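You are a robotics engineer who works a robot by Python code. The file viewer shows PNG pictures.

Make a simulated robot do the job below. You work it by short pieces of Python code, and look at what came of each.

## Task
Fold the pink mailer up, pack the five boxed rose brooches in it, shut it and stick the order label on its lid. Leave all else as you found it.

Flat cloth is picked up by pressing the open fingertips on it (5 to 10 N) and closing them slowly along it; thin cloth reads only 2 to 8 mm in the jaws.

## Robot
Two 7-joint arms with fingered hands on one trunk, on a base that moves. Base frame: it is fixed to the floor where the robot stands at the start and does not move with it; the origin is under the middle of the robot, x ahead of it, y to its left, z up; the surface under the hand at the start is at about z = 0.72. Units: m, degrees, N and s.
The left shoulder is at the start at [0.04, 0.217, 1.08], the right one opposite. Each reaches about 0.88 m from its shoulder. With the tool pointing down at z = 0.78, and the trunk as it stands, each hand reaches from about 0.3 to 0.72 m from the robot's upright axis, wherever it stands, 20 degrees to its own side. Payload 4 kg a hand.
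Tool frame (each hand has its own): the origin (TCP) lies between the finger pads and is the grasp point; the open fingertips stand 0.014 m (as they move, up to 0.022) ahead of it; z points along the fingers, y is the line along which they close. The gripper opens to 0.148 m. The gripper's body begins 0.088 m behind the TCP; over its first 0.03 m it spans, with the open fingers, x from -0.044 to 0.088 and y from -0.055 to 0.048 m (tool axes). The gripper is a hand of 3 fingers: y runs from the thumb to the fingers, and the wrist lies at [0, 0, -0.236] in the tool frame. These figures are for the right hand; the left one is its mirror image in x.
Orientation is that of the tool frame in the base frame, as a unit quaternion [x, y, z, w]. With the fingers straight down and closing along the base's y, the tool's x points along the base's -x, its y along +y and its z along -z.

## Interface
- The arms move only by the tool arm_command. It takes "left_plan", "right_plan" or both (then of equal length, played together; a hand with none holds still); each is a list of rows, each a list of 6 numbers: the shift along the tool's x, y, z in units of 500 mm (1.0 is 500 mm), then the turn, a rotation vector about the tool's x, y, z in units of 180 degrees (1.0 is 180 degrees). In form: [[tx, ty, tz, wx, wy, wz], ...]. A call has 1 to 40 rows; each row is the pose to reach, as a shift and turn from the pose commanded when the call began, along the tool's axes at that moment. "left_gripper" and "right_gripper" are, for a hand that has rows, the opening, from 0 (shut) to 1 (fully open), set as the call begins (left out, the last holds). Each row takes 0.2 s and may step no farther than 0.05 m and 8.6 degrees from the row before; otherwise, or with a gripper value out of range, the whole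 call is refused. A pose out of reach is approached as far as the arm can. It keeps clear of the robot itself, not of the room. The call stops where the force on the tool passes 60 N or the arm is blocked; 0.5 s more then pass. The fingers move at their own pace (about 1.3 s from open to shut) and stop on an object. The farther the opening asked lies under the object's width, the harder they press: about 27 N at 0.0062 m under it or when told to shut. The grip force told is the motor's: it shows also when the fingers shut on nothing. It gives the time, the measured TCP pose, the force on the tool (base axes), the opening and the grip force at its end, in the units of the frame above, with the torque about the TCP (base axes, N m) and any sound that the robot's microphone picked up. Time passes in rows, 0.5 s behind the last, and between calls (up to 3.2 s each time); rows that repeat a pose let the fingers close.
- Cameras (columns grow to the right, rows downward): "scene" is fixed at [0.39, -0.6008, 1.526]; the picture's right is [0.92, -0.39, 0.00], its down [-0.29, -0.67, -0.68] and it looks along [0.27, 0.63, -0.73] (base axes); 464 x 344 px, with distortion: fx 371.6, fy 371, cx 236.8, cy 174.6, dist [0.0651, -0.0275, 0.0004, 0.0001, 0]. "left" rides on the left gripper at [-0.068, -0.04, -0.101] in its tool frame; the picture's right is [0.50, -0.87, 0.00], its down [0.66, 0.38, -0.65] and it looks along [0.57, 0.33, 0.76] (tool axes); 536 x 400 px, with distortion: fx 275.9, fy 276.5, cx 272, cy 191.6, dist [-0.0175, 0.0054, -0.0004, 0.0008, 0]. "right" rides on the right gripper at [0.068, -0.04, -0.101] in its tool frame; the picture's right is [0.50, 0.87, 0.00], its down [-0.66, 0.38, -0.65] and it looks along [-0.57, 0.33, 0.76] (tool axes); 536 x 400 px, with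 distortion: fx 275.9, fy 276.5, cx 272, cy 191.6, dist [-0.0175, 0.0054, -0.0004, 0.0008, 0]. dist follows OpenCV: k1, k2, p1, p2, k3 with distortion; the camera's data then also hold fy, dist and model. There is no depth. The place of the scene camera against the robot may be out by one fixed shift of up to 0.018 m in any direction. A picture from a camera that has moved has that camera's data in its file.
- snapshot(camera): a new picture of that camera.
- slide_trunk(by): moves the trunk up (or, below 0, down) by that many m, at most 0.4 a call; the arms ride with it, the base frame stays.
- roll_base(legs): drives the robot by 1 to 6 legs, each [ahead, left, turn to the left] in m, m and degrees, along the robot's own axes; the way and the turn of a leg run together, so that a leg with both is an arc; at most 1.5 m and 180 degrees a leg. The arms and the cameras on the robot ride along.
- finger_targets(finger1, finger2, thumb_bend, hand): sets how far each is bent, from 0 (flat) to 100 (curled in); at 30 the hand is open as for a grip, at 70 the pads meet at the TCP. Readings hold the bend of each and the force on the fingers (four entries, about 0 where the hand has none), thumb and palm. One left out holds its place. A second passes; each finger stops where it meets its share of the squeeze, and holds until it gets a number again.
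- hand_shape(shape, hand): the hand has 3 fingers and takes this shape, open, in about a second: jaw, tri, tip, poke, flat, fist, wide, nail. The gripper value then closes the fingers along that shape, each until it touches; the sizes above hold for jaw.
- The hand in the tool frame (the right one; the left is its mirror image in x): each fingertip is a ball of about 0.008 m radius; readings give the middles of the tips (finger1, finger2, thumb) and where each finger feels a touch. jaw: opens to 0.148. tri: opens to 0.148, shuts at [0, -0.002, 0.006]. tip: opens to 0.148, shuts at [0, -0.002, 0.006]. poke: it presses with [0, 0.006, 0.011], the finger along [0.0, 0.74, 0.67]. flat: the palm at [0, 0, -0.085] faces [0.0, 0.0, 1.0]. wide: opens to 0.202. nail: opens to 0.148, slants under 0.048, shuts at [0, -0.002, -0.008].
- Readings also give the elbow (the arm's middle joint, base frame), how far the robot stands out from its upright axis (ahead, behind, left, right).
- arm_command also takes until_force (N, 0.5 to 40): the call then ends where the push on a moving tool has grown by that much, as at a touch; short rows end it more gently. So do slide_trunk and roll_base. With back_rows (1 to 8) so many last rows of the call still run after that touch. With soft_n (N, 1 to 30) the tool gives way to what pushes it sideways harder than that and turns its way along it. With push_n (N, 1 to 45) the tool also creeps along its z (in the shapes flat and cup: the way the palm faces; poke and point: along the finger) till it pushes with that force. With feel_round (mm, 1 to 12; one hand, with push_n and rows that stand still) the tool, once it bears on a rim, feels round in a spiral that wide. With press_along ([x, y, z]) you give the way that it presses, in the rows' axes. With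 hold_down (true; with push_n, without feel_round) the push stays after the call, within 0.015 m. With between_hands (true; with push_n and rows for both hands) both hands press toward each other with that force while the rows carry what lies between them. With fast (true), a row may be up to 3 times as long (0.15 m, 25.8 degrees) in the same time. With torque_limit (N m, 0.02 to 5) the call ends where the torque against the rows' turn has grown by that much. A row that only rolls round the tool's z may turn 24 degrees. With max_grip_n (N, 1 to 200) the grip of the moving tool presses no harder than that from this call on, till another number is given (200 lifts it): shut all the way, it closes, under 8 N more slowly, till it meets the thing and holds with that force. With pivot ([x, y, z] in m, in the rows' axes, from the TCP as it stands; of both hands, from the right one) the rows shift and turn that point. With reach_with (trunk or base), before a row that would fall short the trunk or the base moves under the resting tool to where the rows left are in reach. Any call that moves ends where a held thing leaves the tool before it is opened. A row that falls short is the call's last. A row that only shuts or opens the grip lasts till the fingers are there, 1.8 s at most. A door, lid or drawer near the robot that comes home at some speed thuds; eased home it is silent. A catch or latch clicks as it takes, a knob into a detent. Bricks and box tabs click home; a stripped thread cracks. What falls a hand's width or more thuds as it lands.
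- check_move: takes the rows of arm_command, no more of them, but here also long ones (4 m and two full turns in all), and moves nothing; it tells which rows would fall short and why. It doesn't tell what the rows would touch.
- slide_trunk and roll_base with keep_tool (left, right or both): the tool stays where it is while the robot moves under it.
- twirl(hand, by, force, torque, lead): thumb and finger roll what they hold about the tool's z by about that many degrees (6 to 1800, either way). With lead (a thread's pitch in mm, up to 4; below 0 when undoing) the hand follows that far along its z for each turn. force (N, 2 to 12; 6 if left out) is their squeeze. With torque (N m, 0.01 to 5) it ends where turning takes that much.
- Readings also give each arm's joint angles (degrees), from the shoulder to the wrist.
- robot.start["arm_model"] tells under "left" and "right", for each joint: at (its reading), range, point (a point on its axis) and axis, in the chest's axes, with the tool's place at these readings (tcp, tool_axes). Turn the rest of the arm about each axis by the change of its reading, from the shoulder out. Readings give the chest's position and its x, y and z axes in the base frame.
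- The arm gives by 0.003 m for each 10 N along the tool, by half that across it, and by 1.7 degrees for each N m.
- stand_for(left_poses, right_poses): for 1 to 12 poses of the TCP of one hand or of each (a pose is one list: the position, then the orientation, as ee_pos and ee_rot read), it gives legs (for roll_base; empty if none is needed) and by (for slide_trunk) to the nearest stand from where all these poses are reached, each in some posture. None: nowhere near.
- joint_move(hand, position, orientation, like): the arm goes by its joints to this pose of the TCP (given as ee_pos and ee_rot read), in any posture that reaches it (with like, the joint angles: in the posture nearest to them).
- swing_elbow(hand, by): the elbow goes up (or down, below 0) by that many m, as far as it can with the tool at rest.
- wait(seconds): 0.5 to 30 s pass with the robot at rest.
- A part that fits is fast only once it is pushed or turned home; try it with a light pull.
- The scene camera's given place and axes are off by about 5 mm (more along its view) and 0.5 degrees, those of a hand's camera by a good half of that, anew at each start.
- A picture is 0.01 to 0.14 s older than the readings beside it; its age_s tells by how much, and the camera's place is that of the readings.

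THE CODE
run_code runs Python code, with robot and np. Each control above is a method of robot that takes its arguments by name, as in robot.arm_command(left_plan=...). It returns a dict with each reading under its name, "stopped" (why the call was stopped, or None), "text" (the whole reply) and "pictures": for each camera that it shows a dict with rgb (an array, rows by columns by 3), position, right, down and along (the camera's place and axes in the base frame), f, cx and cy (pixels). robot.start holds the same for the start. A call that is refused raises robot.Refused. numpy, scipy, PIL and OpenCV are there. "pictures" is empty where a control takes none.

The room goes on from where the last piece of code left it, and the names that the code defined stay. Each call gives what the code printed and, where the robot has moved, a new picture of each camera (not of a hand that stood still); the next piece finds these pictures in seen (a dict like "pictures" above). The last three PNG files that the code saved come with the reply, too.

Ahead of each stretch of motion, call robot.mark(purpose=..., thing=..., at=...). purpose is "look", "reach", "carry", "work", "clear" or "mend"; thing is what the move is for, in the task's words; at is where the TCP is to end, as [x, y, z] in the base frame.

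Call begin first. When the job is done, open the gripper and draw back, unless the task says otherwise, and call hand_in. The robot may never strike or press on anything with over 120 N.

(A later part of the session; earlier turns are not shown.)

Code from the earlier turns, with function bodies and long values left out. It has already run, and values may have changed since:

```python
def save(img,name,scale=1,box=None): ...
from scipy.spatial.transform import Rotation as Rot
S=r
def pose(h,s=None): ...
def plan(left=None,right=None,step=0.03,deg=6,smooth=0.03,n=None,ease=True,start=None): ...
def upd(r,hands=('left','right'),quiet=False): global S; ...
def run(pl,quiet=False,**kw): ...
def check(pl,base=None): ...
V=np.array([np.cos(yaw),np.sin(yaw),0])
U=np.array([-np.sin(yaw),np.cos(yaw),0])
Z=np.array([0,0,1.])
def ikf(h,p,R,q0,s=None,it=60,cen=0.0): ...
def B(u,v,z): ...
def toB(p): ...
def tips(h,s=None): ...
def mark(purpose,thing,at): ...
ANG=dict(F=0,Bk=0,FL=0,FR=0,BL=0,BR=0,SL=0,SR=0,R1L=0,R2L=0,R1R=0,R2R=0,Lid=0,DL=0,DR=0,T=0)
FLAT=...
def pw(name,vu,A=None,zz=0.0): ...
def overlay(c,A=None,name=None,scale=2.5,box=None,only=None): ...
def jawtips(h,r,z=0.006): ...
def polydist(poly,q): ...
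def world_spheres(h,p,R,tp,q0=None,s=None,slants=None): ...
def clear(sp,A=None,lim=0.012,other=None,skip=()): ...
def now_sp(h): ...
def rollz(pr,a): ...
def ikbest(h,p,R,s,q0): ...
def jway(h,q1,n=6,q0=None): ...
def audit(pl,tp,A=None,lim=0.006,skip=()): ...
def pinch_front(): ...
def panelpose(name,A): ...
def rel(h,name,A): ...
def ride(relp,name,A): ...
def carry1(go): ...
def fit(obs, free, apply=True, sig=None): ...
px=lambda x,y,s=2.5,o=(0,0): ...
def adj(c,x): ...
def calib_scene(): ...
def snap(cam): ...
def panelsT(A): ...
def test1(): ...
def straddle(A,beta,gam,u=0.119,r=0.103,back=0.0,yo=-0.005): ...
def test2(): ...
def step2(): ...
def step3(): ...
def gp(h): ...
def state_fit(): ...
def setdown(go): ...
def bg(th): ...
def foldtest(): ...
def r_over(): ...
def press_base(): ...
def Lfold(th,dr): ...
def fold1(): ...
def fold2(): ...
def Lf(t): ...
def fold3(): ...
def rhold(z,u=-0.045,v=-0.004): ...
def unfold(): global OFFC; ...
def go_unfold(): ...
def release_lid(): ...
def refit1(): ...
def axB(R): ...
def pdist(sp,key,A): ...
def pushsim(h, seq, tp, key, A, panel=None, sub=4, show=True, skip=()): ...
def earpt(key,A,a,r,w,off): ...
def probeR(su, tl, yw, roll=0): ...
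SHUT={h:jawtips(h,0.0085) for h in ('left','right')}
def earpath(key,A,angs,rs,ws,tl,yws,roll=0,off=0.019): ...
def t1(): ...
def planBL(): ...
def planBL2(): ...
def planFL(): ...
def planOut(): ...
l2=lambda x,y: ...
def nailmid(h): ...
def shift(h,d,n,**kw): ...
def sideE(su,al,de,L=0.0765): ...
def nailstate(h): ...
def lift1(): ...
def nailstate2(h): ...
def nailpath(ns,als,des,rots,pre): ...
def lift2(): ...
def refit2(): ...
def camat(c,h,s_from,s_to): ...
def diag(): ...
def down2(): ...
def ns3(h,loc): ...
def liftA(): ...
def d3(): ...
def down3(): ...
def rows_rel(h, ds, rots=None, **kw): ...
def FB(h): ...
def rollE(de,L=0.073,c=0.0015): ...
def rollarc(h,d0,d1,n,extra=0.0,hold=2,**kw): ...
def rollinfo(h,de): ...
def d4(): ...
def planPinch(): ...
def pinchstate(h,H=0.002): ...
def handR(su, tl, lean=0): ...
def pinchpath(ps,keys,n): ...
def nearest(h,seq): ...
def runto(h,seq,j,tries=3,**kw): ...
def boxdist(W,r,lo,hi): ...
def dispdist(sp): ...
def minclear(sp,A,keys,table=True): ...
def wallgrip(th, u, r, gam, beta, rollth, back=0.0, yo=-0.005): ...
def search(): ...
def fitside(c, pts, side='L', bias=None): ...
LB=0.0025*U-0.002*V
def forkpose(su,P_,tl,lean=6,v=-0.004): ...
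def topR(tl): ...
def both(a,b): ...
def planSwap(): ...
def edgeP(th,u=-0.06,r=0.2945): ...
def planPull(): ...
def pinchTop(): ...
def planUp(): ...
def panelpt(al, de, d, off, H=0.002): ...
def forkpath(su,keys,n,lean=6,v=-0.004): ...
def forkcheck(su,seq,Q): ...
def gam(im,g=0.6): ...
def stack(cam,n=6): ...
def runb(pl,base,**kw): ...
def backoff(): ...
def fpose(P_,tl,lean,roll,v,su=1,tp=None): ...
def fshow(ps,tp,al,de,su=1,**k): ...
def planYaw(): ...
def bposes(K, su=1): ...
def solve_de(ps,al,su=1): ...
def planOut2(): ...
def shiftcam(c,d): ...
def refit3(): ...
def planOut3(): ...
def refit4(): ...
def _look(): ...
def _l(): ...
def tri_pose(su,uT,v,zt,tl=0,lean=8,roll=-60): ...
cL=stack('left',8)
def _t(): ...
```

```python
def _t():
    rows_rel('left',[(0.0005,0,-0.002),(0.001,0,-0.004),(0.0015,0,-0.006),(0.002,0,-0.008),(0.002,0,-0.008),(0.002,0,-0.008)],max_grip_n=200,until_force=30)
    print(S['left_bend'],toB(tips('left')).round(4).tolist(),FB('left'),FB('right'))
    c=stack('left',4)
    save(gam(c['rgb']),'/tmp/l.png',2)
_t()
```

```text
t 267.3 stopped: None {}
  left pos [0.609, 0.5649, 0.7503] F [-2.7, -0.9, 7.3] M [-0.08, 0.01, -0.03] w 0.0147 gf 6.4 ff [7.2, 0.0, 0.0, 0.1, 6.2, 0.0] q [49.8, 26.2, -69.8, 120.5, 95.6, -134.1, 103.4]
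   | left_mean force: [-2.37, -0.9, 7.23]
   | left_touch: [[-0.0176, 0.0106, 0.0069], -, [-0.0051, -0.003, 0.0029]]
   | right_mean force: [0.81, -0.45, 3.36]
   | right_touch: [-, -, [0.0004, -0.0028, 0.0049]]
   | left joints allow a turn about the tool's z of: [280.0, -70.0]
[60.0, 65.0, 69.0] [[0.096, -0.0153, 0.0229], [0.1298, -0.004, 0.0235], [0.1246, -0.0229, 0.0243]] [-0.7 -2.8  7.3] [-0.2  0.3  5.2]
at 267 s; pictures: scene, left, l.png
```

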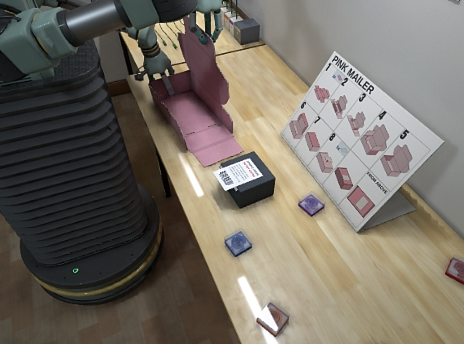

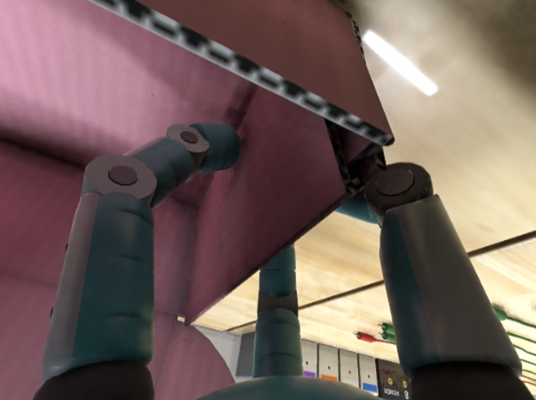

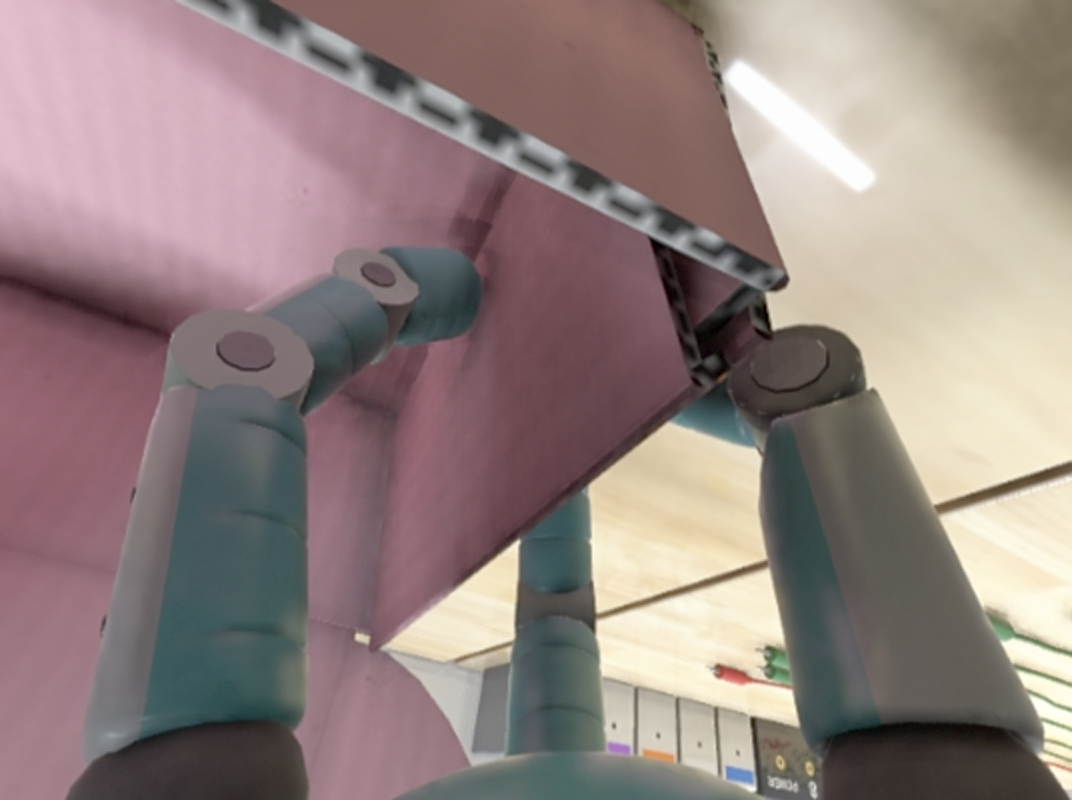

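```python
def _t():
    upd(robot.finger_targets(finger1=92,finger2=76,thumb_bend=86,hand='left'),('left','right'))
    print(S['left_bend'],toB(tips('left')).round(4).tolist(),FB('left'),FB('right'))
    c=stack('left',4)
    save(gam(c['rgb']),'/tmp/l.png',2)
_t()
```

```text
t 268.2 stopped: None {}
  left pos [0.6083, 0.5653, 0.7493] F [-3.7, 1.1, 4.9] M [-0.16, -0.04, -0.06] w 0.012 gf 11.2 ff [8.0, 0.1, 0.1, 0.0, 15.2, 0.1] q [49.6, 26.4, -69.8, 120.5, 95.4, -134.0, 103.2]
  right pos [0.7177, 0.3951, 1.0001] F [0.3, -2.0, 3.7] M [0.0, -0.07, 0.02] w 0.0035 gf 18.4 ff [0.0, 0.0, 0.1, 0.0, 18.1, 0.0] q [108.6, 20.3, -99.9, 86.2, 141.5, -106.9, 91.3]
   | left_mean force: [-3.84, 1.04, 5.25]
   | left_touch: [[-0.0148, 0.0109, 0.0097], -, [-0.0013, 0.0004, 0.0019]]
   | right_mean force: [0.73, -1.71, 3.66]
   | right_touch: [-, -, [0.0004, -0.0035, 0.0057]]
[60.0, 70.0, 70.0] [[0.0973, -0.0146, 0.0198], [0.1259, -0.0094, 0.0252], [0.1225, -0.0204, 0.026]] [ 1.4 -3.6  4.9] [-2.   0.2  3.7]
at 268 s; pictures: scene, l.png
```

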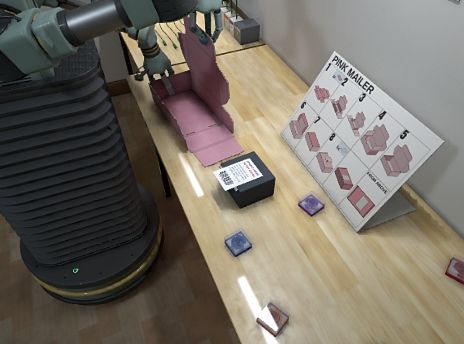

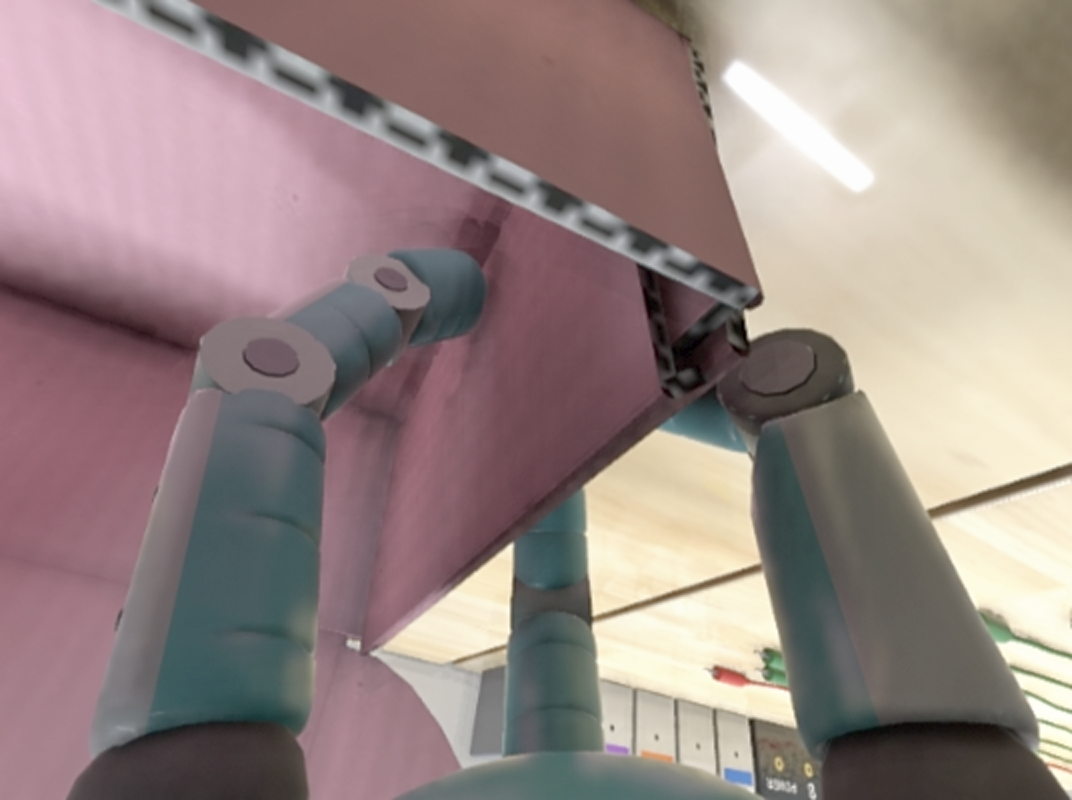

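```python
cL=stack('left',8); cS=stack('scene',6)
save(gam(cL['rgb']),'/tmp/l.png',8,(290,100,410,230))
save(gam(cL['rgb']),'/tmp/l2.png',6,(140,70,290,340))
overlay(cS,ANG,'/tmp/o.png',6,(110,0,310,180))
```

```text
at 268 s; pictures: l.png, l2.png, o.png
```

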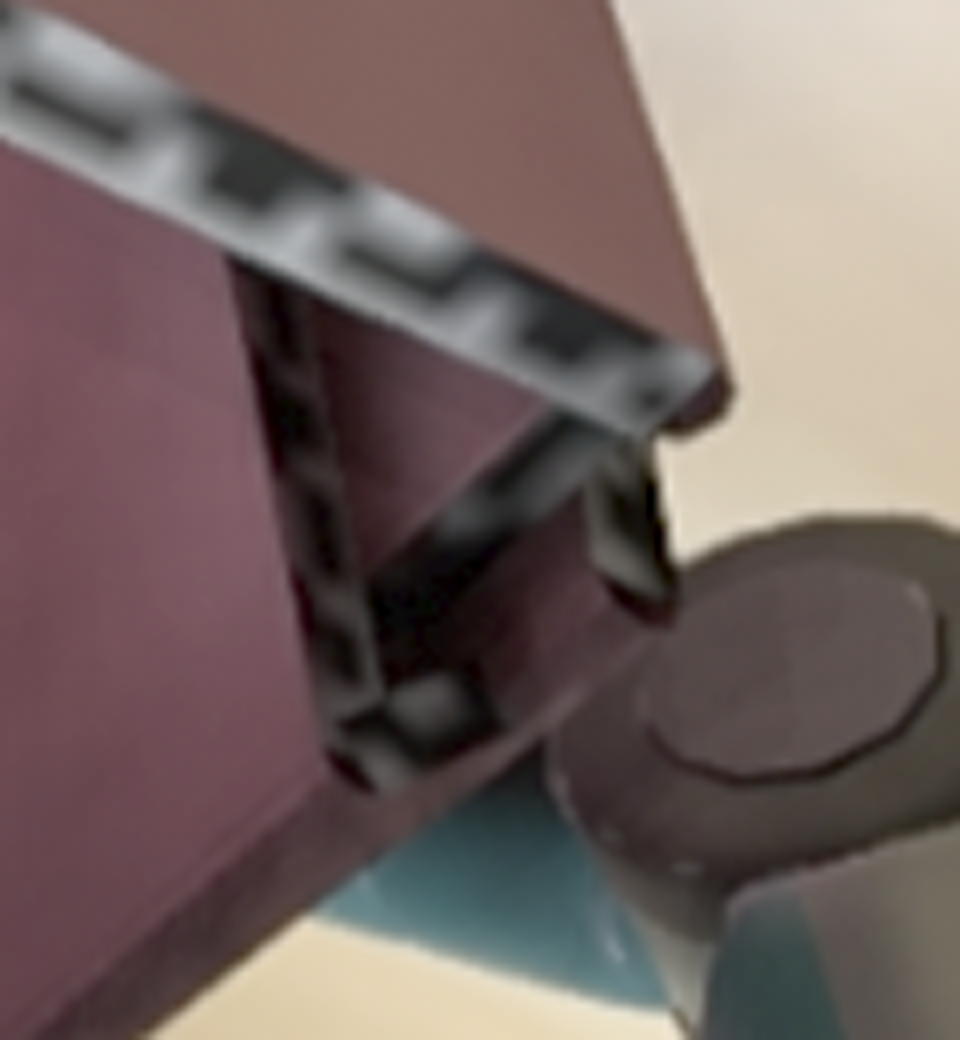

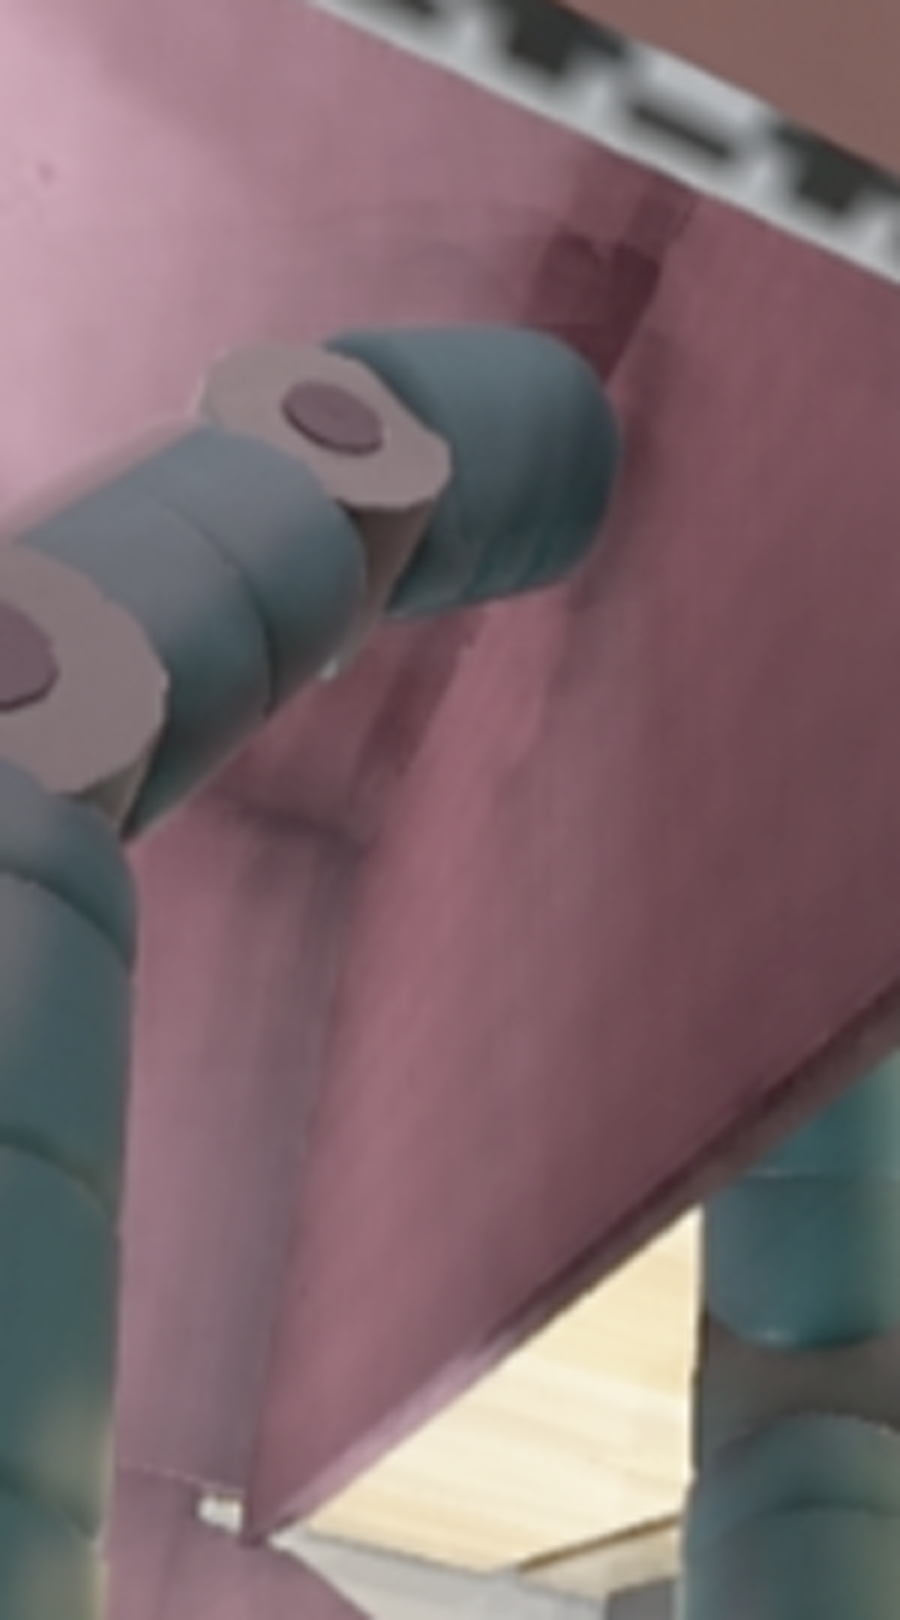

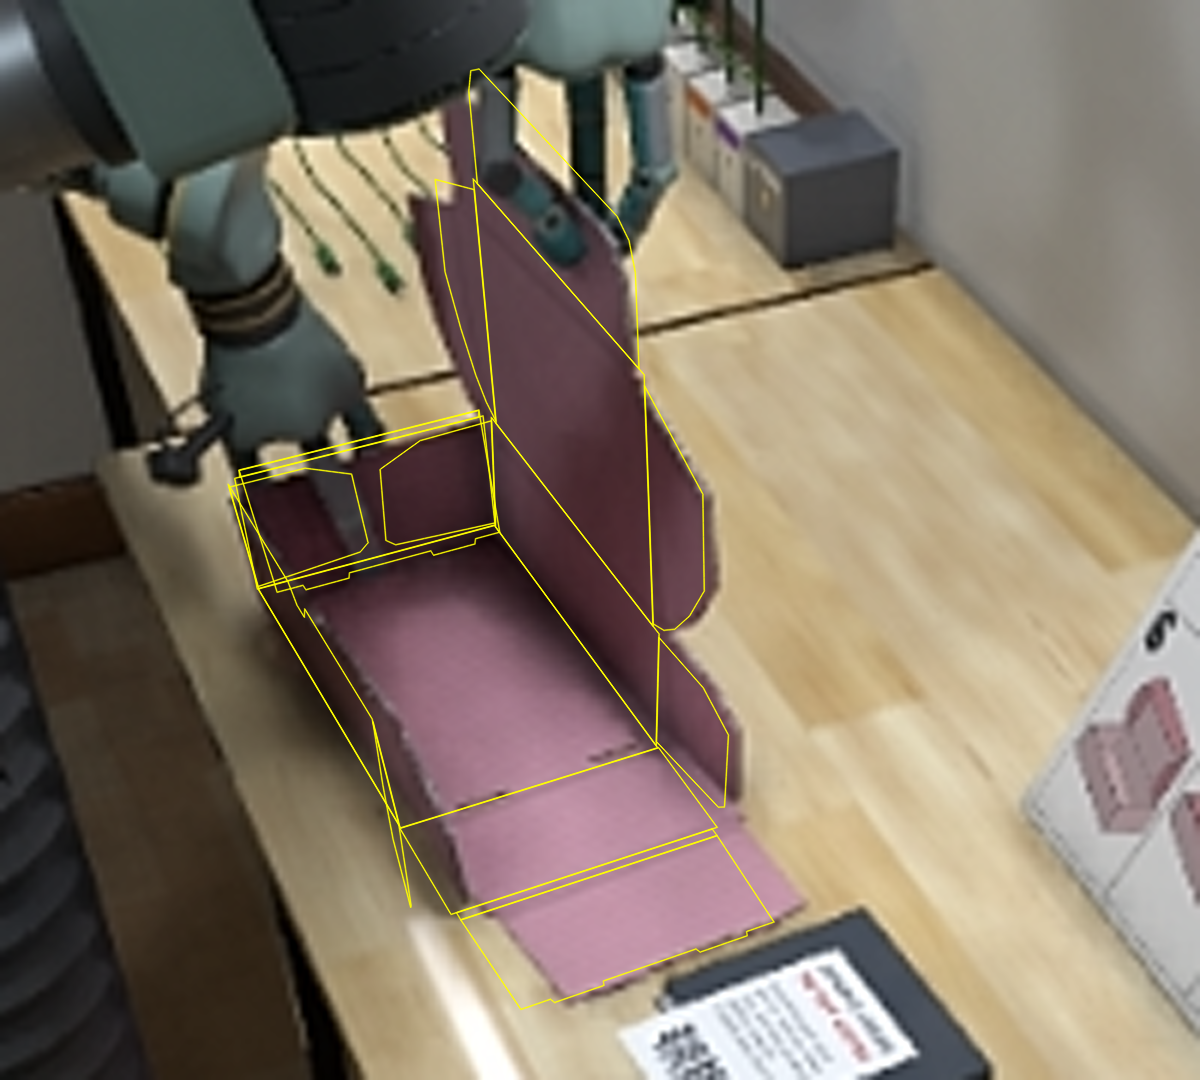

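```python
def Pz(x,y,s,o): return np.array([o[0]+(x+0.5)/s-0.5,o[1]+(y+0.5)/s-0.5])
def _t():
    c=shiftcam(cL,LB)
    a=lambda x,y:Pz(x,y,8,(290,100)); b=lambda x,y:Pz(x,y,6,(140,70)); s=lambda x,y:Pz(x,y,6,(110,0))
    obs=[(c,a(385,695),'R2L',(-0.074,0.2015),0),(c,a(328,745),'R2L',(-0.074,0.2015),-0.0018),
         (c,a(228,255),'R2L',[(-0.074,0.2015),(-0.071,0.275)],-0.0018),
         (c,a(592,565),'SL',(-0.077,0.1955),0),(c,a(645,430),'F',(-0.152,0.1185),0),
         (c,a(0,135),'F',[(-0.152,0.1185),(-0.152,0.014)],0),
         (c,b(245,1540),'R2L',(0.074,0.2015),-0.0018),(c,b(370,850),'R2L',(0.071,0.275),-0.0018),
         (c,b(200,790),'base',[(0.0765,0.1),(0.0765,-0.1)],0),
         (cS,s(560,997),'R2R',(-0.071,-0.275)),(cS,s(805,903),'R2R',(0.071,-0.275))]
    fit(obs,['x','y','yaw','F','SL','R1L','R2L'])
    c=dict(c,rgb=gam(cL['rgb']))
    overlay(c,ANG,'/tmp/o2.png',2.5,only=('F','SL','R1L','R2L','Bk','base'))
    overlay(cS,ANG,'/tmp/o.png',6,(110,0,310,180))
    print(toB(pw('R2L',[(0.04,0.278),(0.04,0.2015)],ANG,-0.0009)).round(4),toB(tips('left')).round(4),toB(gp('right')))
_t()
```

```text
fit [0.6427 0.4439] 7.96 {'F': 86.5, 'SL': 89.9, 'R1L': 41.2, 'R2L': 132.1} res [ 0.4  3.9 -0.7 -4.8 -0.8  0.3  0.4 -0.2  0.7 -0.7 -0.6  0.9 -1.5  3.6
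  0.3  1.6  0.7  1.   0.1]
[[0.1067 0.04   0.0037]
 [0.1158 0.04   0.0796]] [[ 0.1004 -0.0145  0.0198]
 [ 0.1286 -0.0075  0.0252]
 [ 0.1259 -0.0186  0.026 ]] [-0.0586  0.0626  0.2721]
at 268 s; pictures: o2.png, o.png
```

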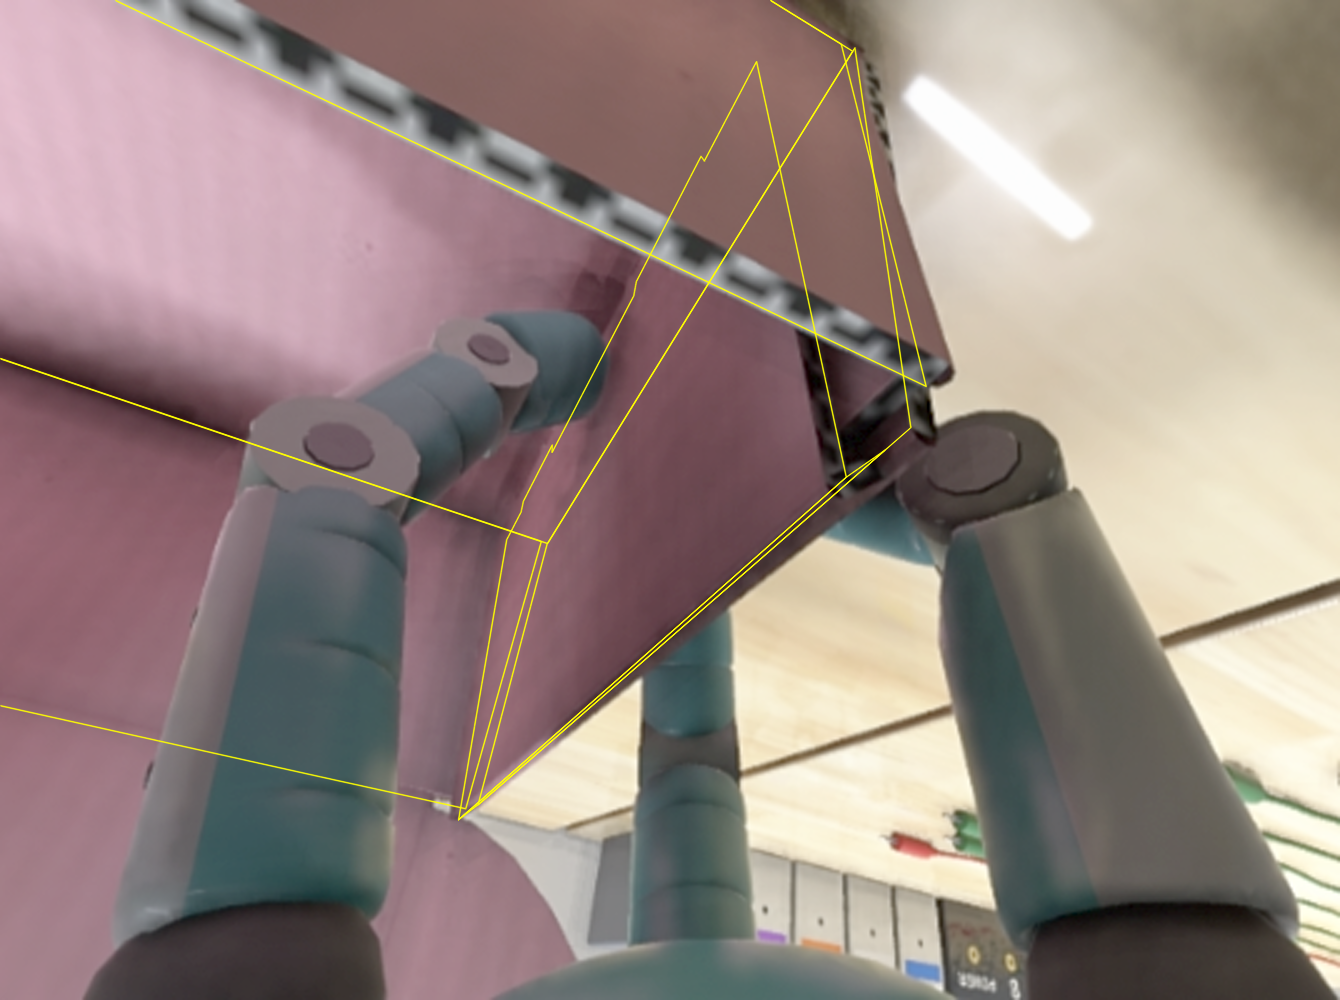

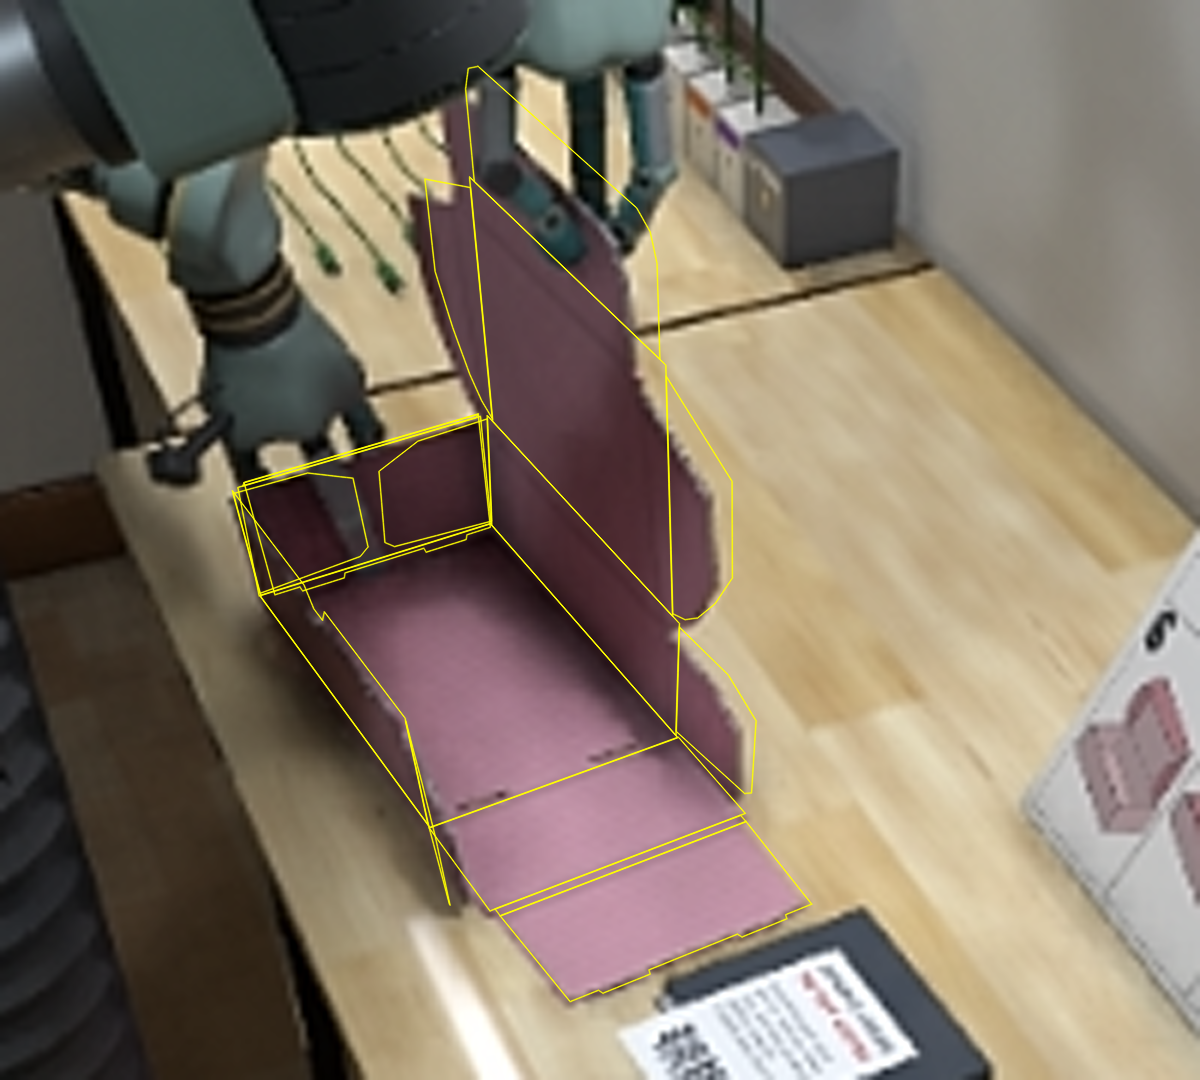

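```python
def mindist(sp,other):
    D=np.linalg.norm(sp[1][:,None]-other[1],axis=2)-sp[2][:,None]-other[2]; i,j=np.unravel_index(D.argmin(),D.shape)
    return D[i,j],sp[0][i],other[0][j]
def paneldist(sp,A,keys):
    T=panelsT(A); b=toB(sp[1]); X=np.c_[b[:,1],b[:,0],b[:,2],np.ones(len(b))]; best=(1,None,None)
    for k in keys:
        L=X@np.linalg.inv(T[k]).T; d=np.hypot(polydist(FLAT[k],L[:,:2]),L[:,2]+0.0009)-sp[2]-0.0009; i=d.argmin()
        if d[i]<best[0]: best=(d[i],sp[0][i],k)
    return best
ANG['Bk']=88; ANG['Lid']=5
def _t():
    pL,RL=pose('left'); piv=tips('left')[[0,2]].mean(0); tpL=np.array(S['left_fingertips'])
    qR=np.array(S['right_joint angles'])
    for dl in (0,8,16):
        D=Rot.from_rotvec(U*np.radians(-dl)); spL=world_spheres('left',piv+D.apply(pL-piv),D*RL,tpL,np.array(S['left_joint angles']))
        print('lean+',dl,spL[3].round(0),clear(spL,ANG,0.006))
        res=[]
        for tl in (25,35,45,55,65):
            for yw in (0,-10,-20,-30):
                for ro in range(-180,180,15):
                    R=probeR(-1,tl,yw,ro); tp=SHUT['right']; W=R.apply(tp); k=W[:,2].argmin()
                    for v in (0.035,0.045,0.055):
                        p=B(0.1165,v,0.0815+0.008)-W[k]
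                        sp=world_spheres('right',p,R,tp)
                        d1=mindist(sp,spL); d2=paneldist(sp,ANG,('Lid','Bk','T','DL','DR'))
                        res.append((min(d1[0],d2[0]),tl,yw,ro,v,k,d1,d2,p,R))
        res.sort(key=lambda x:-x[0])
        for r in res[:10]:
            q,e=ikf('right',r[8],r[9],qR)
            print('  %.0f'%(r[0]*1000),r[1:6],r[6][1:],r[7][1:],q.round(0),round(e,3))
_t()
```

```text
lean+ 0 [  49.   26.  -69.  120.   95. -133.  102.] th-tip:SL=-5 th-tip:FL=-3 f2-tip:SL=-2 f1-tip:R2L=-1 f2-tip:FL=0 th-mid:SL=1 f2-mid:SL=2 th-mid:FL=3 f2-mid:FL=5
  9 (65, -20, -120, 0.055, np.int64(2)) ('f1-prox', 'palm') ('f2-prox', 'Lid') [  74.   28. -108.  100.   65.   -4.  -31.] 0.0
  8 (65, -20, 0, 0.055, np.int64(1)) ('cam', 'wrist') ('f1-prox', 'Lid') [ 53.  28. -77. 100.  86. -32.  67.] 0.0
  8 (55, -30, -135, 0.045, np.int64(0)) ('f1-prox', 'f1-prox') ('th-prox', 'Lid') [ 69.  28. -95. 108.  51. -35. -24.] 0.0
  7 (55, -20, -120, 0.055, np.int64(2)) ('f1-prox', 'palm') ('f2-prox', 'Lid') [ 65.  27. -88. 102.  80. -36. -38.] 0.0
  7 (45, -30, -150, 0.035, np.int64(0)) ('f1-prox', 'f1-prox') ('th-prox', 'Lid') [ 69.  24. -89. 109.  67. -54. -44.] 0.0
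  6 (65, -20, -150, 0.035, np.int64(0)) ('f1-prox', 'f1-prox') ('th-prox', 'Lid') [  75.   29. -110.  102.   37.   -4.  -33.] 0.0
  6 (65, -20, -30, 0.035, np.int64(2)) ('th-prox', 'f1-prox') ('f2-prox', 'Lid') [ 53.  30. -78. 102.  84. -30.  38.] 0.0
  6 (65, -20, -15, 0.055, np.int64(1)) ('cam', 'body') ('f2-prox', 'Lid') [ 53.  29. -77. 101.  86. -31.  52.] 0.0
  6 (65, -20, -135, 0.055, np.int64(2)) ('f1-prox', 'f1-prox') ('th-prox', 'Lid') [  75.   27. -109.  101.   52.   -3.  -33.] 0.0
  6 (65, -30, -150, 0.045, np.int64(0)) ('f1-prox', 'f1-prox') ('th-prox', 'Lid') [  69.   29. -102.  107.   17.  -20.  -11.] 0.0
lean+ 8 [  47.   26.  -72.  124.   86. -136.  106.] th-tip:SL=-5 th-tip:FL=-3 f2-tip:SL=-2 f1-tip:R2L=-1 f2-tip:FL=0 th-mid:SL=1 f2-mid:SL=2 th-mid:FL=3 f2-mid:FL=5
  14 (65, -20, -120, 0.045, np.int64(2)) ('f1-prox', 'palm') ('f2-prox', 'Lid') [  72.   29. -105.  103.   61.   -8.  -27.] 0.0
  14 (65, -20, 0, 0.045, np.int64(1)) ('th-prox', 'palm') ('f1-prox', 'Lid') [ 53.  29. -77. 103.  83. -31.  70.] 0.0
  14 (55, -20, -135, 0.045, np.int64(2)) ('f1-prox', 'f1-prox') ('th-prox', 'Lid') [ 69.  28. -95. 105.  74. -30. -47.] 0.0
  12 (55, -20, -120, 0.045, np.int64(2)) ('f1-prox', 'palm') ('f2-prox', 'Lid') [ 65.  28. -89. 104.  77. -36. -34.] 0.0
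  12 (45, -20, -120, 0.045, np.int64(2)) ('f1-prox', 'body') ('f2-prox', 'DL') [ 63.  23. -80. 104.  82. -58. -30.] 0.0
  12 (55, -30, -150, 0.035, np.int64(0)) ('f1-prox', 'f1-prox') ('th-prox', 'Lid') [  72.   28. -100.  111.   45.  -34.  -31.] 0.0
  12 (65, -10, -120, 0.035, np.int64(2)) ('f1-prox', 'f1-prox') ('wrist', 'Lid') [ 61.  29. -87.  97. 116. -30. -77.] 0.0
  12 (65, -10, 0, 0.035, np.int64(1)) ('th-prox', 'f1-prox') ('wrist', 'Lid') [ 51.  28. -72.  97. 108. -42.  51.] 0.0
  12 (45, -30, -135, 0.035, np.int64(0)) ('f1-prox', 'palm') ('th-prox', 'Lid') [ 67.  24. -87. 109.  67. -56. -31.] 0.0
  12 (65, -30, -180, 0.035, np.int64(0)) ('f2-prox', 'palm') ('th-prox', 'Lid') [  75.   28. -112.  110.   -3.  -23.  -14.] 0.0
lean+ 16 [  45.   26.  -75.  128.   77. -139.  109.] th-tip:SL=-5 th-tip:FL=-3 f2-tip:SL=-2 f1-tip:R2L=-1 f2-tip:FL=0 th-mid:SL=1 f2-mid:SL=2 th-mid:FL=3 f2-mid:FL=5
  19 (65, -20, -120, 0.045, np.int64(2)) ('f1-tip', 'f2-prox') ('f2-prox', 'Lid') [  72.   29. -105.  103.   61.   -8.  -27.] 0.0
  19 (65, -20, 0, 0.045, np.int64(1)) ('th-tip', 'f2-prox') ('f1-prox', 'Lid') [ 53.  29. -77. 103.  83. -31.  70.] 0.0
  18 (55, -30, -135, 0.035, np.int64(0)) ('f1-prox', 'f1-prox') ('th-prox', 'Lid') [ 68.  28. -95. 110.  49. -36. -21.] 0.0
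  18 (35, -30, -120, 0.045, np.int64(2)) ('f1-prox', 'body') ('f2-prox', 'DL') [ 66.  18. -81. 106.  79. -75. -17.] 0.0
  17 (55, -20, -120, 0.045, np.int64(2)) ('f1-tip', 'f2-prox') ('f2-prox', 'Lid') [ 65.  28. -89. 104.  77. -36. -34.] 0.0
  17 (55, -20, 0, 0.045, np.int64(1)) ('th-tip', 'f2-prox') ('f1-prox', 'Lid') [ 59.  27. -80. 104.  79. -43.  83.] 0.0
  17 (45, -30, -120, 0.045, np.int64(2)) ('f1-prox', 'body') ('f2-prox', 'DL') [ 65.  23. -85. 109.  67. -58. -15.] 0.0
  17 (65, -20, -105, 0.035, np.int64(2)) ('f1-prox', 'body') ('f2-prox', 'Lid') [ 67.  30. -98. 105.  67. -13. -18.] 0.0
  17 (65, -20, 15, 0.035, np.int64(1)) ('th-prox', 'body') ('f1-prox', 'Lid') [ 54.  30. -79. 105.  80. -30.  88.] 0.0
  17 (65, -20, -120, 0.035, np.int64(2)) ('f1-prox', 'f1-prox') ('f2-prox', 'Lid') [  70.   30. -103.  105.   57.  -10.  -23.] 0.0
at 268 s; pictures: none, as the robot has not moved
```

```python
def toppose(h,u,v,ztop,tl,yw,ro=0):
    su=1 if h=='left' else -1
    R=probeR(su,tl,yw,ro); W=R.apply(SHUT[h]); k=W[:,2].argmin()
    return (B(u,v,ztop+0.008)-W[k],R)
def _t():
    global PL1,PL2
    pL,RL=pose('left'); piv=tips('left')[[0,2]].mean(0); D=Rot.from_rotvec(U*np.radians(-10)); Lw=(piv+D.apply(pL-piv),D*RL)
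    pR,RR=pose('right')
    w=[(pR+Z*0.05,RR),(B(-0.04,-0.01,0.315),probeR(-1,12,-25)),(B(-0.01,-0.015,0.22),probeR(-1,32,-25))]
    PL1=plan(left=[Lw],right=w,step=0.025,deg=6,smooth=0.025)
    audit(PL1,{'right':jawtips('right',0.027)},ANG,0.008,skip=('SL','FL','BL','R1L','R2L'))
    check(PL1)
    e=toppose('right',0.1165,0.045,0.0815+0.008,52,-22)
    st={'left':PL1['left'][-1],'right':PL1['right'][-1]}
    PL2=plan(right=[(e[0]+Z*0.03-U*0.035-V*0.012,probeR(-1,50,-24)),e],step=0.022,deg=6,start=st)
    p2=both([Lw],PL2['right'])
    audit(p2,{'right':SHUT['right']},ANG,0.012,skip=('SL','FL','BL'))
    print(toB(e[0]),toB(e[0]+e[1].apply(SHUT['right'])).round(4))
_t()
```

```text
audit 9 rows:
  0 l:  | r: f2-tip:T=2 f1-tip:T=3
  1 l:  | r: f2-tip:T=8
every row is in reach
left fingertips at the last pose, as now bent (base frame): [[0.616, 0.543, 0.741], [0.619, 0.571, 0.748], [0.608, 0.567, 0.746]]
right fingertips at the last pose, as now bent (base frame): [[0.635, 0.441, 0.938], [0.636, 0.431, 0.934], [0.622, 0.437, 0.934]]
audit 9 rows:
  0 l: f1-tip:R2L=-1 th-tip:R2L=7 f1-mid:R2L=8 f2-tip:R2L=10 th-mid:R2L=11 f1-tip:base=11 f2-mid:R1L=11 f2-mid:R2L=12 | r: 
  1 l: f1-tip:R2L=-1 th-tip:R2L=7 f1-mid:R2L=8 f2-tip:R2L=10 th-mid:R2L=11 f1-tip:base=11 f2-mid:R1L=11 f2-mid:R2L=12 | r: 
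  2 l: f1-tip:R2L=-1 th-tip:R2L=7 f1-mid:R2L=8 f2-tip:R2L=10 th-mid:R2L=11 f1-tip:base=11 f2-mid:R1L=11 f2-mid:R2L=12 wrist:other cam=35 | r: cam:other wrist=35
  3 l: f1-tip:R2L=-1 th-tip:R2L=7 f1-mid:R2L=8 f2-tip:R2L=10 th-mid:R2L=11 f1-tip:base=11 f2-mid:R1L=11 f2-mid:R2L=12 wrist:other cam=21 | r: cam:other wrist=21
  4 l: f1-tip:R2L=-1 th-tip:R2L=7 f1-mid:R2L=8 wrist:other cam=9 f2-tip:R2L=10 th-mid:R2L=11 f1-tip:base=11 f2-mid:R1L=11 f2-mid:R2L=12 | r: cam:other wrist=9
  5 l: f1-tip:R2L=-1 wrist:other cam=1 th-tip:R2L=7 f1-mid:R2L=8 f2-tip:R2L=10 th-mid:R2L=11 f1-tip:base=11 f2-mid:R1L=11 f2-mid:R2L=12 | r: cam:other wrist=1
  6 l: wrist:other cam=-2 f1-tip:R2L=-1 th-tip:R2L=7 f1-mid:R2L=8 f2-tip:R2L=10 th-mid:R2L=11 f1-tip:base=11 f2-mid:R1L=11 f2-mid:R2L=12 | r: cam:other wrist=-2
  7 l: wrist:other cam=-2 f1-tip:R2L=-1 th-tip:R2L=7 f1-mid:R2L=8 f2-tip:R2L=10 th-mid:R2L=11 f1-tip:base=11 f2-mid:R1L=11 f2-mid:R2L=12 | r: cam:other wrist=-2
  8 l: f1-tip:R2L=-1 wrist:other cam=1 th-tip:R2L=7 f1-mid:R2L=8 f2-tip:R2L=10 th-mid:R2L=11 f1-tip:base=11 f2-mid:R1L=11 f2-mid:R2L=12 | r: cam:other wrist=1 f2-tip:R1L=8 f2-tip:R2L=8
[0.1178 0.0392 0.106 ] [[0.126  0.045  0.1088]
 [0.1165 0.045  0.0975]
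 [0.1241 0.0328 0.1007]]
at 268 s; pictures: scene
```

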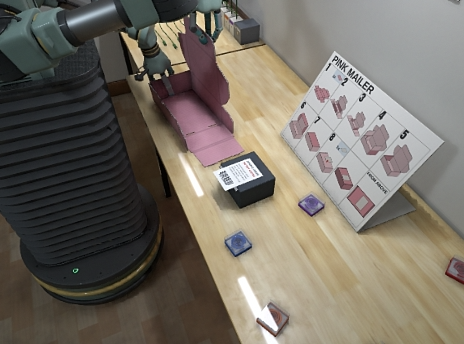

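```python
def _t():
    global PL1,PL2
    pL,RL=pose('left'); piv=tips('left')[[0,2]].mean(0); D=Rot.from_rotvec(U*np.radians(-12)); Lw=(piv+D.apply(pL-piv),D*RL)
    pR,RR=pose('right')
    e=toppose('right',0.1165,0.044,0.0815+0.006,64,-17,4)
    w=[(pR+Z*0.05,RR),(B(-0.05,-0.01,0.315),probeR(-1,14,-20)),(B(-0.03,-0.005,0.20),probeR(-1,42,-20))]
    PL1=plan(left=[Lw],right=w,step=0.025,deg=6,smooth=0.025)
    audit({'right':PL1['right']},{'right':jawtips('right',0.027)},ANG,0.012)
    st={'left':PL1['left'][-1],'right':PL1['right'][-1]}
    PL2=plan(right=[(e[0]+Z*0.014-U*0.05-V*0.015,probeR(-1,62,-17,4)),e],step=0.022,deg=6,start=st)
    spL=world_spheres('left',*Lw,np.array(S['left_fingertips']),np.array(S['left_joint angles']))
    q=np.array(S['right_joint angles'])
    for p,R in PL1['right']+PL2['right']:
        sp=world_spheres('right',p,R,SHUT['right'],q); q=sp[3]
        print(toB(p).round(3),q.round(0),clear(sp,ANG,0.015,other=spL))
    print(toB(e[0]),toB(e[0]+e[1].apply(SHUT['right'])).round(4))
    check(both(PL1['left'],PL1['right']+PL2['right']))
_t()
```

```text
audit 10 rows:
  0 r: f2-tip:T=2 f1-tip:T=3
  1 r: f2-tip:T=7 f1-tip:T=8
[-0.059  0.068  0.294] [ 110.   20. -100.   84.  144. -108.   91.] f2-tip:T=-7 f1-tip:T=-6 th-tip:T=0 f2-mid:T=7 f1-mid:T=7 th-mid:T=14
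[-0.059  0.067  0.312] [ 112.   19. -100.   83.  146. -110.   91.] f2-tip:T=3 f1-tip:T=3 th-tip:T=6
[-0.057  0.05   0.325] [ 113.   22.  -98.   88.  146. -108.   92.] 
[-0.054  0.022  0.32 ] [ 112.   28.  -95.   98.  143. -102.   94.] 
[-0.05  -0.005  0.31 ] [109.  34. -92. 108. 137. -94.  96.] 
[-0.044 -0.009  0.283] [103.  39. -89. 114. 129. -86.  94.] 
[-0.04  -0.007  0.256] [ 95.  42. -86. 117. 121. -79.  92.] 
[-0.036 -0.006  0.233] [ 89.  45. -84. 119. 114. -72.  89.] 
[-0.033 -0.006  0.215] [ 83.  46. -82. 120. 109. -66.  86.] 
[-0.03  -0.005  0.2  ] [ 78.  48. -81. 120. 106. -62.  83.] 
[-0.02  -0.002  0.191] [ 76.  47. -81. 119. 104. -59.  82.] 
[-0.007  0.002  0.181] [ 73.  46. -80. 118. 101. -55.  81.] 
[0.009 0.007 0.167] [ 69.  44. -79. 117.  99. -51.  79.] 
[0.027 0.012 0.151] [ 65.  42. -78. 114.  97. -46.  77.] 
[0.048 0.018 0.134] [ 60.  39. -77. 111.  95. -41.  73.] 
[0.069 0.025 0.121] [ 57.  36. -77. 107.  95. -38.  70.] th-prox:other palm=31
[0.088 0.03  0.113] [ 55.  33. -76. 105.  93. -36.  69.] th-prox:other palm=22
[0.103 0.035 0.108] [ 55.  31. -76. 103.  92. -35.  69.] f2-tip:R2L=13 f2-tip:R1L=14 th-prox:other palm=21
[0.116 0.039 0.104] [ 54.  29. -77. 101.  91. -34.  69.] f2-tip:R1L=6 f2-tip:R2L=6 f2-tip:SL=12 th-tip:R1L=13 th-tip:R2L=14 f2-tip:BL=14 f1-prox:Lid=15 th-prox:other body=21
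[0.1157 0.0388 0.1045] [[0.1229 0.045  0.1087]
 [0.1165 0.044  0.0955]
 [0.1231 0.0322 0.1014]]
every row is in reach
left fingertips at the last pose, as now bent (base frame): [[0.616, 0.543, 0.741], [0.618, 0.571, 0.748], [0.607, 0.567, 0.746]]
right fingertips at the last pose, as now bent (base frame): [[0.672, 0.572, 0.826], [0.672, 0.567, 0.818], [0.658, 0.572, 0.822]]
at 268 s; pictures: scene
```

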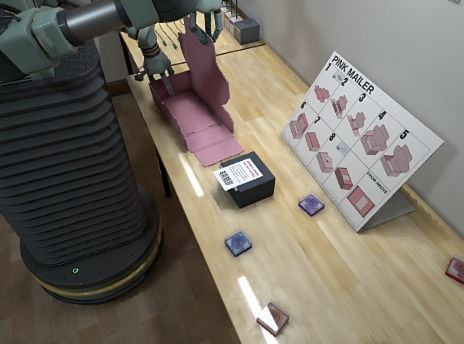

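```python
def _t():
    mark('reach','top of the left wall of the pink mailer',PL2['right'][-1][0])
    pl={h:[pose(h)]+PL1[h] for h in PL1}
    run(pl,right_gripper=0.25)
    print(S['left_bend'],toB(tips('left')).round(4).tolist(),FB('left'),FB('right'))
_t()
```

```text
t 270.4 stopped: stopped in row 5 (left hand): the held thing left the tool; the commanded pose is now the measured one {}
  left pos [0.6097, 0.5668, 0.7501] F [-1.9, -0.6, 2.8] M [-0.12, 0.0, -0.01] w 0.0108 gf 3.3 ff [6.3, 0.0, 0.0, 0.0, 0.1, 0.0] q [49.3, 26.5, -70.3, 121.4, 93.6, -134.2, 103.7]
  right pos [0.7153, 0.3954, 1.029] F [0.7, -0.9, 5.4] M [0.0, -0.05, 0.0] w 0.0381 gf 0.0 ff [2.5, 3.0, 0.1, 0.0, 0.0, 0.0] q [112.2, 20.4, -99.9, 85.4, 145.6, -108.4, 91.2]
   | left_touch: [[-0.0143, 0.0112, 0.0099], -, -]
   | right_touch: [[0.0219, 0.0119, 0.0149], [-0.0221, 0.0119, 0.0147], -]
   | left joints allow a turn about the tool's z of: [280.0, -70.0]
   | right joints allow a turn about the tool's z of: [110.0, -300.0]
   | stopped in row 5 (left hand): the held thing left the tool; the commanded pose is now the measured one
[61.0, 70.0, 71.0] [[0.1025, -0.0125, 0.0208], [0.129, -0.0054, 0.0266], [0.1262, -0.0159, 0.0267]] [-0.3 -2.   2.8] [-1.   0.6  5.4]
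at 271 s; pictures: scene, right
```

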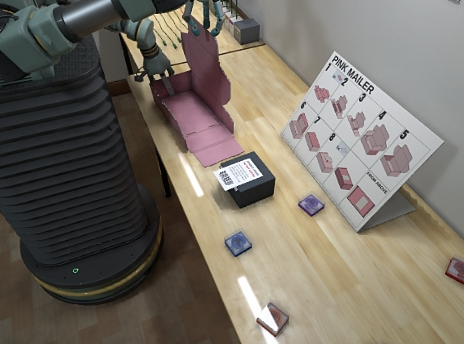

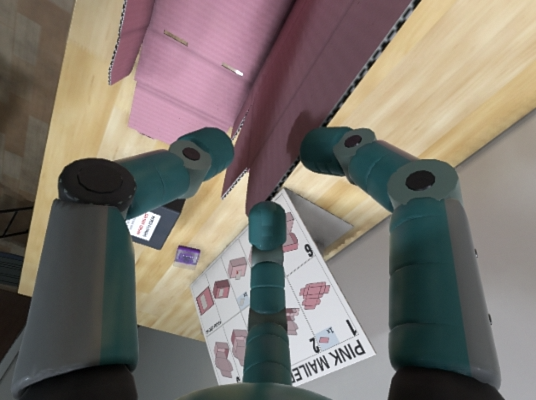

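```python
def _t():
    global PL1,PL2
    pR,RR=pose('right')
    e=toppose('right',0.1165,0.047,0.0815+0.006,65,-18,2)
    w=[(pR+Z*0.022,RR),(B(-0.05,-0.01,0.32),probeR(-1,14,-20)),(B(-0.03,-0.005,0.20),probeR(-1,42,-20))]
    PL1=plan(right=w,step=0.025,deg=6,smooth=0.02)
    st={'right':PL1['right'][-1]}
    PL2=plan(right=[(e[0]+Z*0.014-U*0.05-V*0.013,probeR(-1,63,-18,2)),e],step=0.022,deg=6,start=st)
    spL=now_sp('left'); q=np.array(S['right_joint angles'])
    for i,(p,R) in enumerate(PL1['right']+PL2['right']):
        sp=world_spheres('right',p,R,SHUT['right'] if i>=len(PL1['right']) else jawtips('right',0.027),q); q=sp[3]
        t=clear(sp,ANG,0.012,other=spL)
        if t: print(i,toB(p).round(3),t)
    run(PL1)
    cL=stack('left',4); save(gam(cL['rgb']),'/tmp/l.png',2)
    overlay(stack('scene',3),ANG,'/tmp/o.png',6,(110,0,310,180))
_t()
```

```text
13 [0.047 0.022 0.134] th-mid:other palm=39
14 [0.068 0.029 0.121] th-prox:other palm=23
15 [0.087 0.034 0.112] th-prox:other palm=11
16 [0.103 0.038 0.108] th-prox:other palm=6
17 [0.116 0.041 0.104] th-prox:other palm=5 f2-tip:R1L=6 f2-tip:R2L=6 f2-tip:SL=12
t 273.8 stopped: None {}
  right pos [0.6444, 0.4147, 0.9171] F [0.3, 0.0, 0.7] M [0.01, -0.03, -0.01] w 0.0378 gf 0.0 ff [0.0, 0.0, 0.0, 0.0, 0.0, 0.0] q [79.5, 47.9, -82.1, 120.8, 105.2, -61.0, 83.7]
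   | left_touch: [[-0.0136, 0.0105, 0.0154], -, -]
   | right joints allow a turn about the tool's z of: [90.0, -260.0]
at 274 s; pictures: scene, right, l.png, o.png
```

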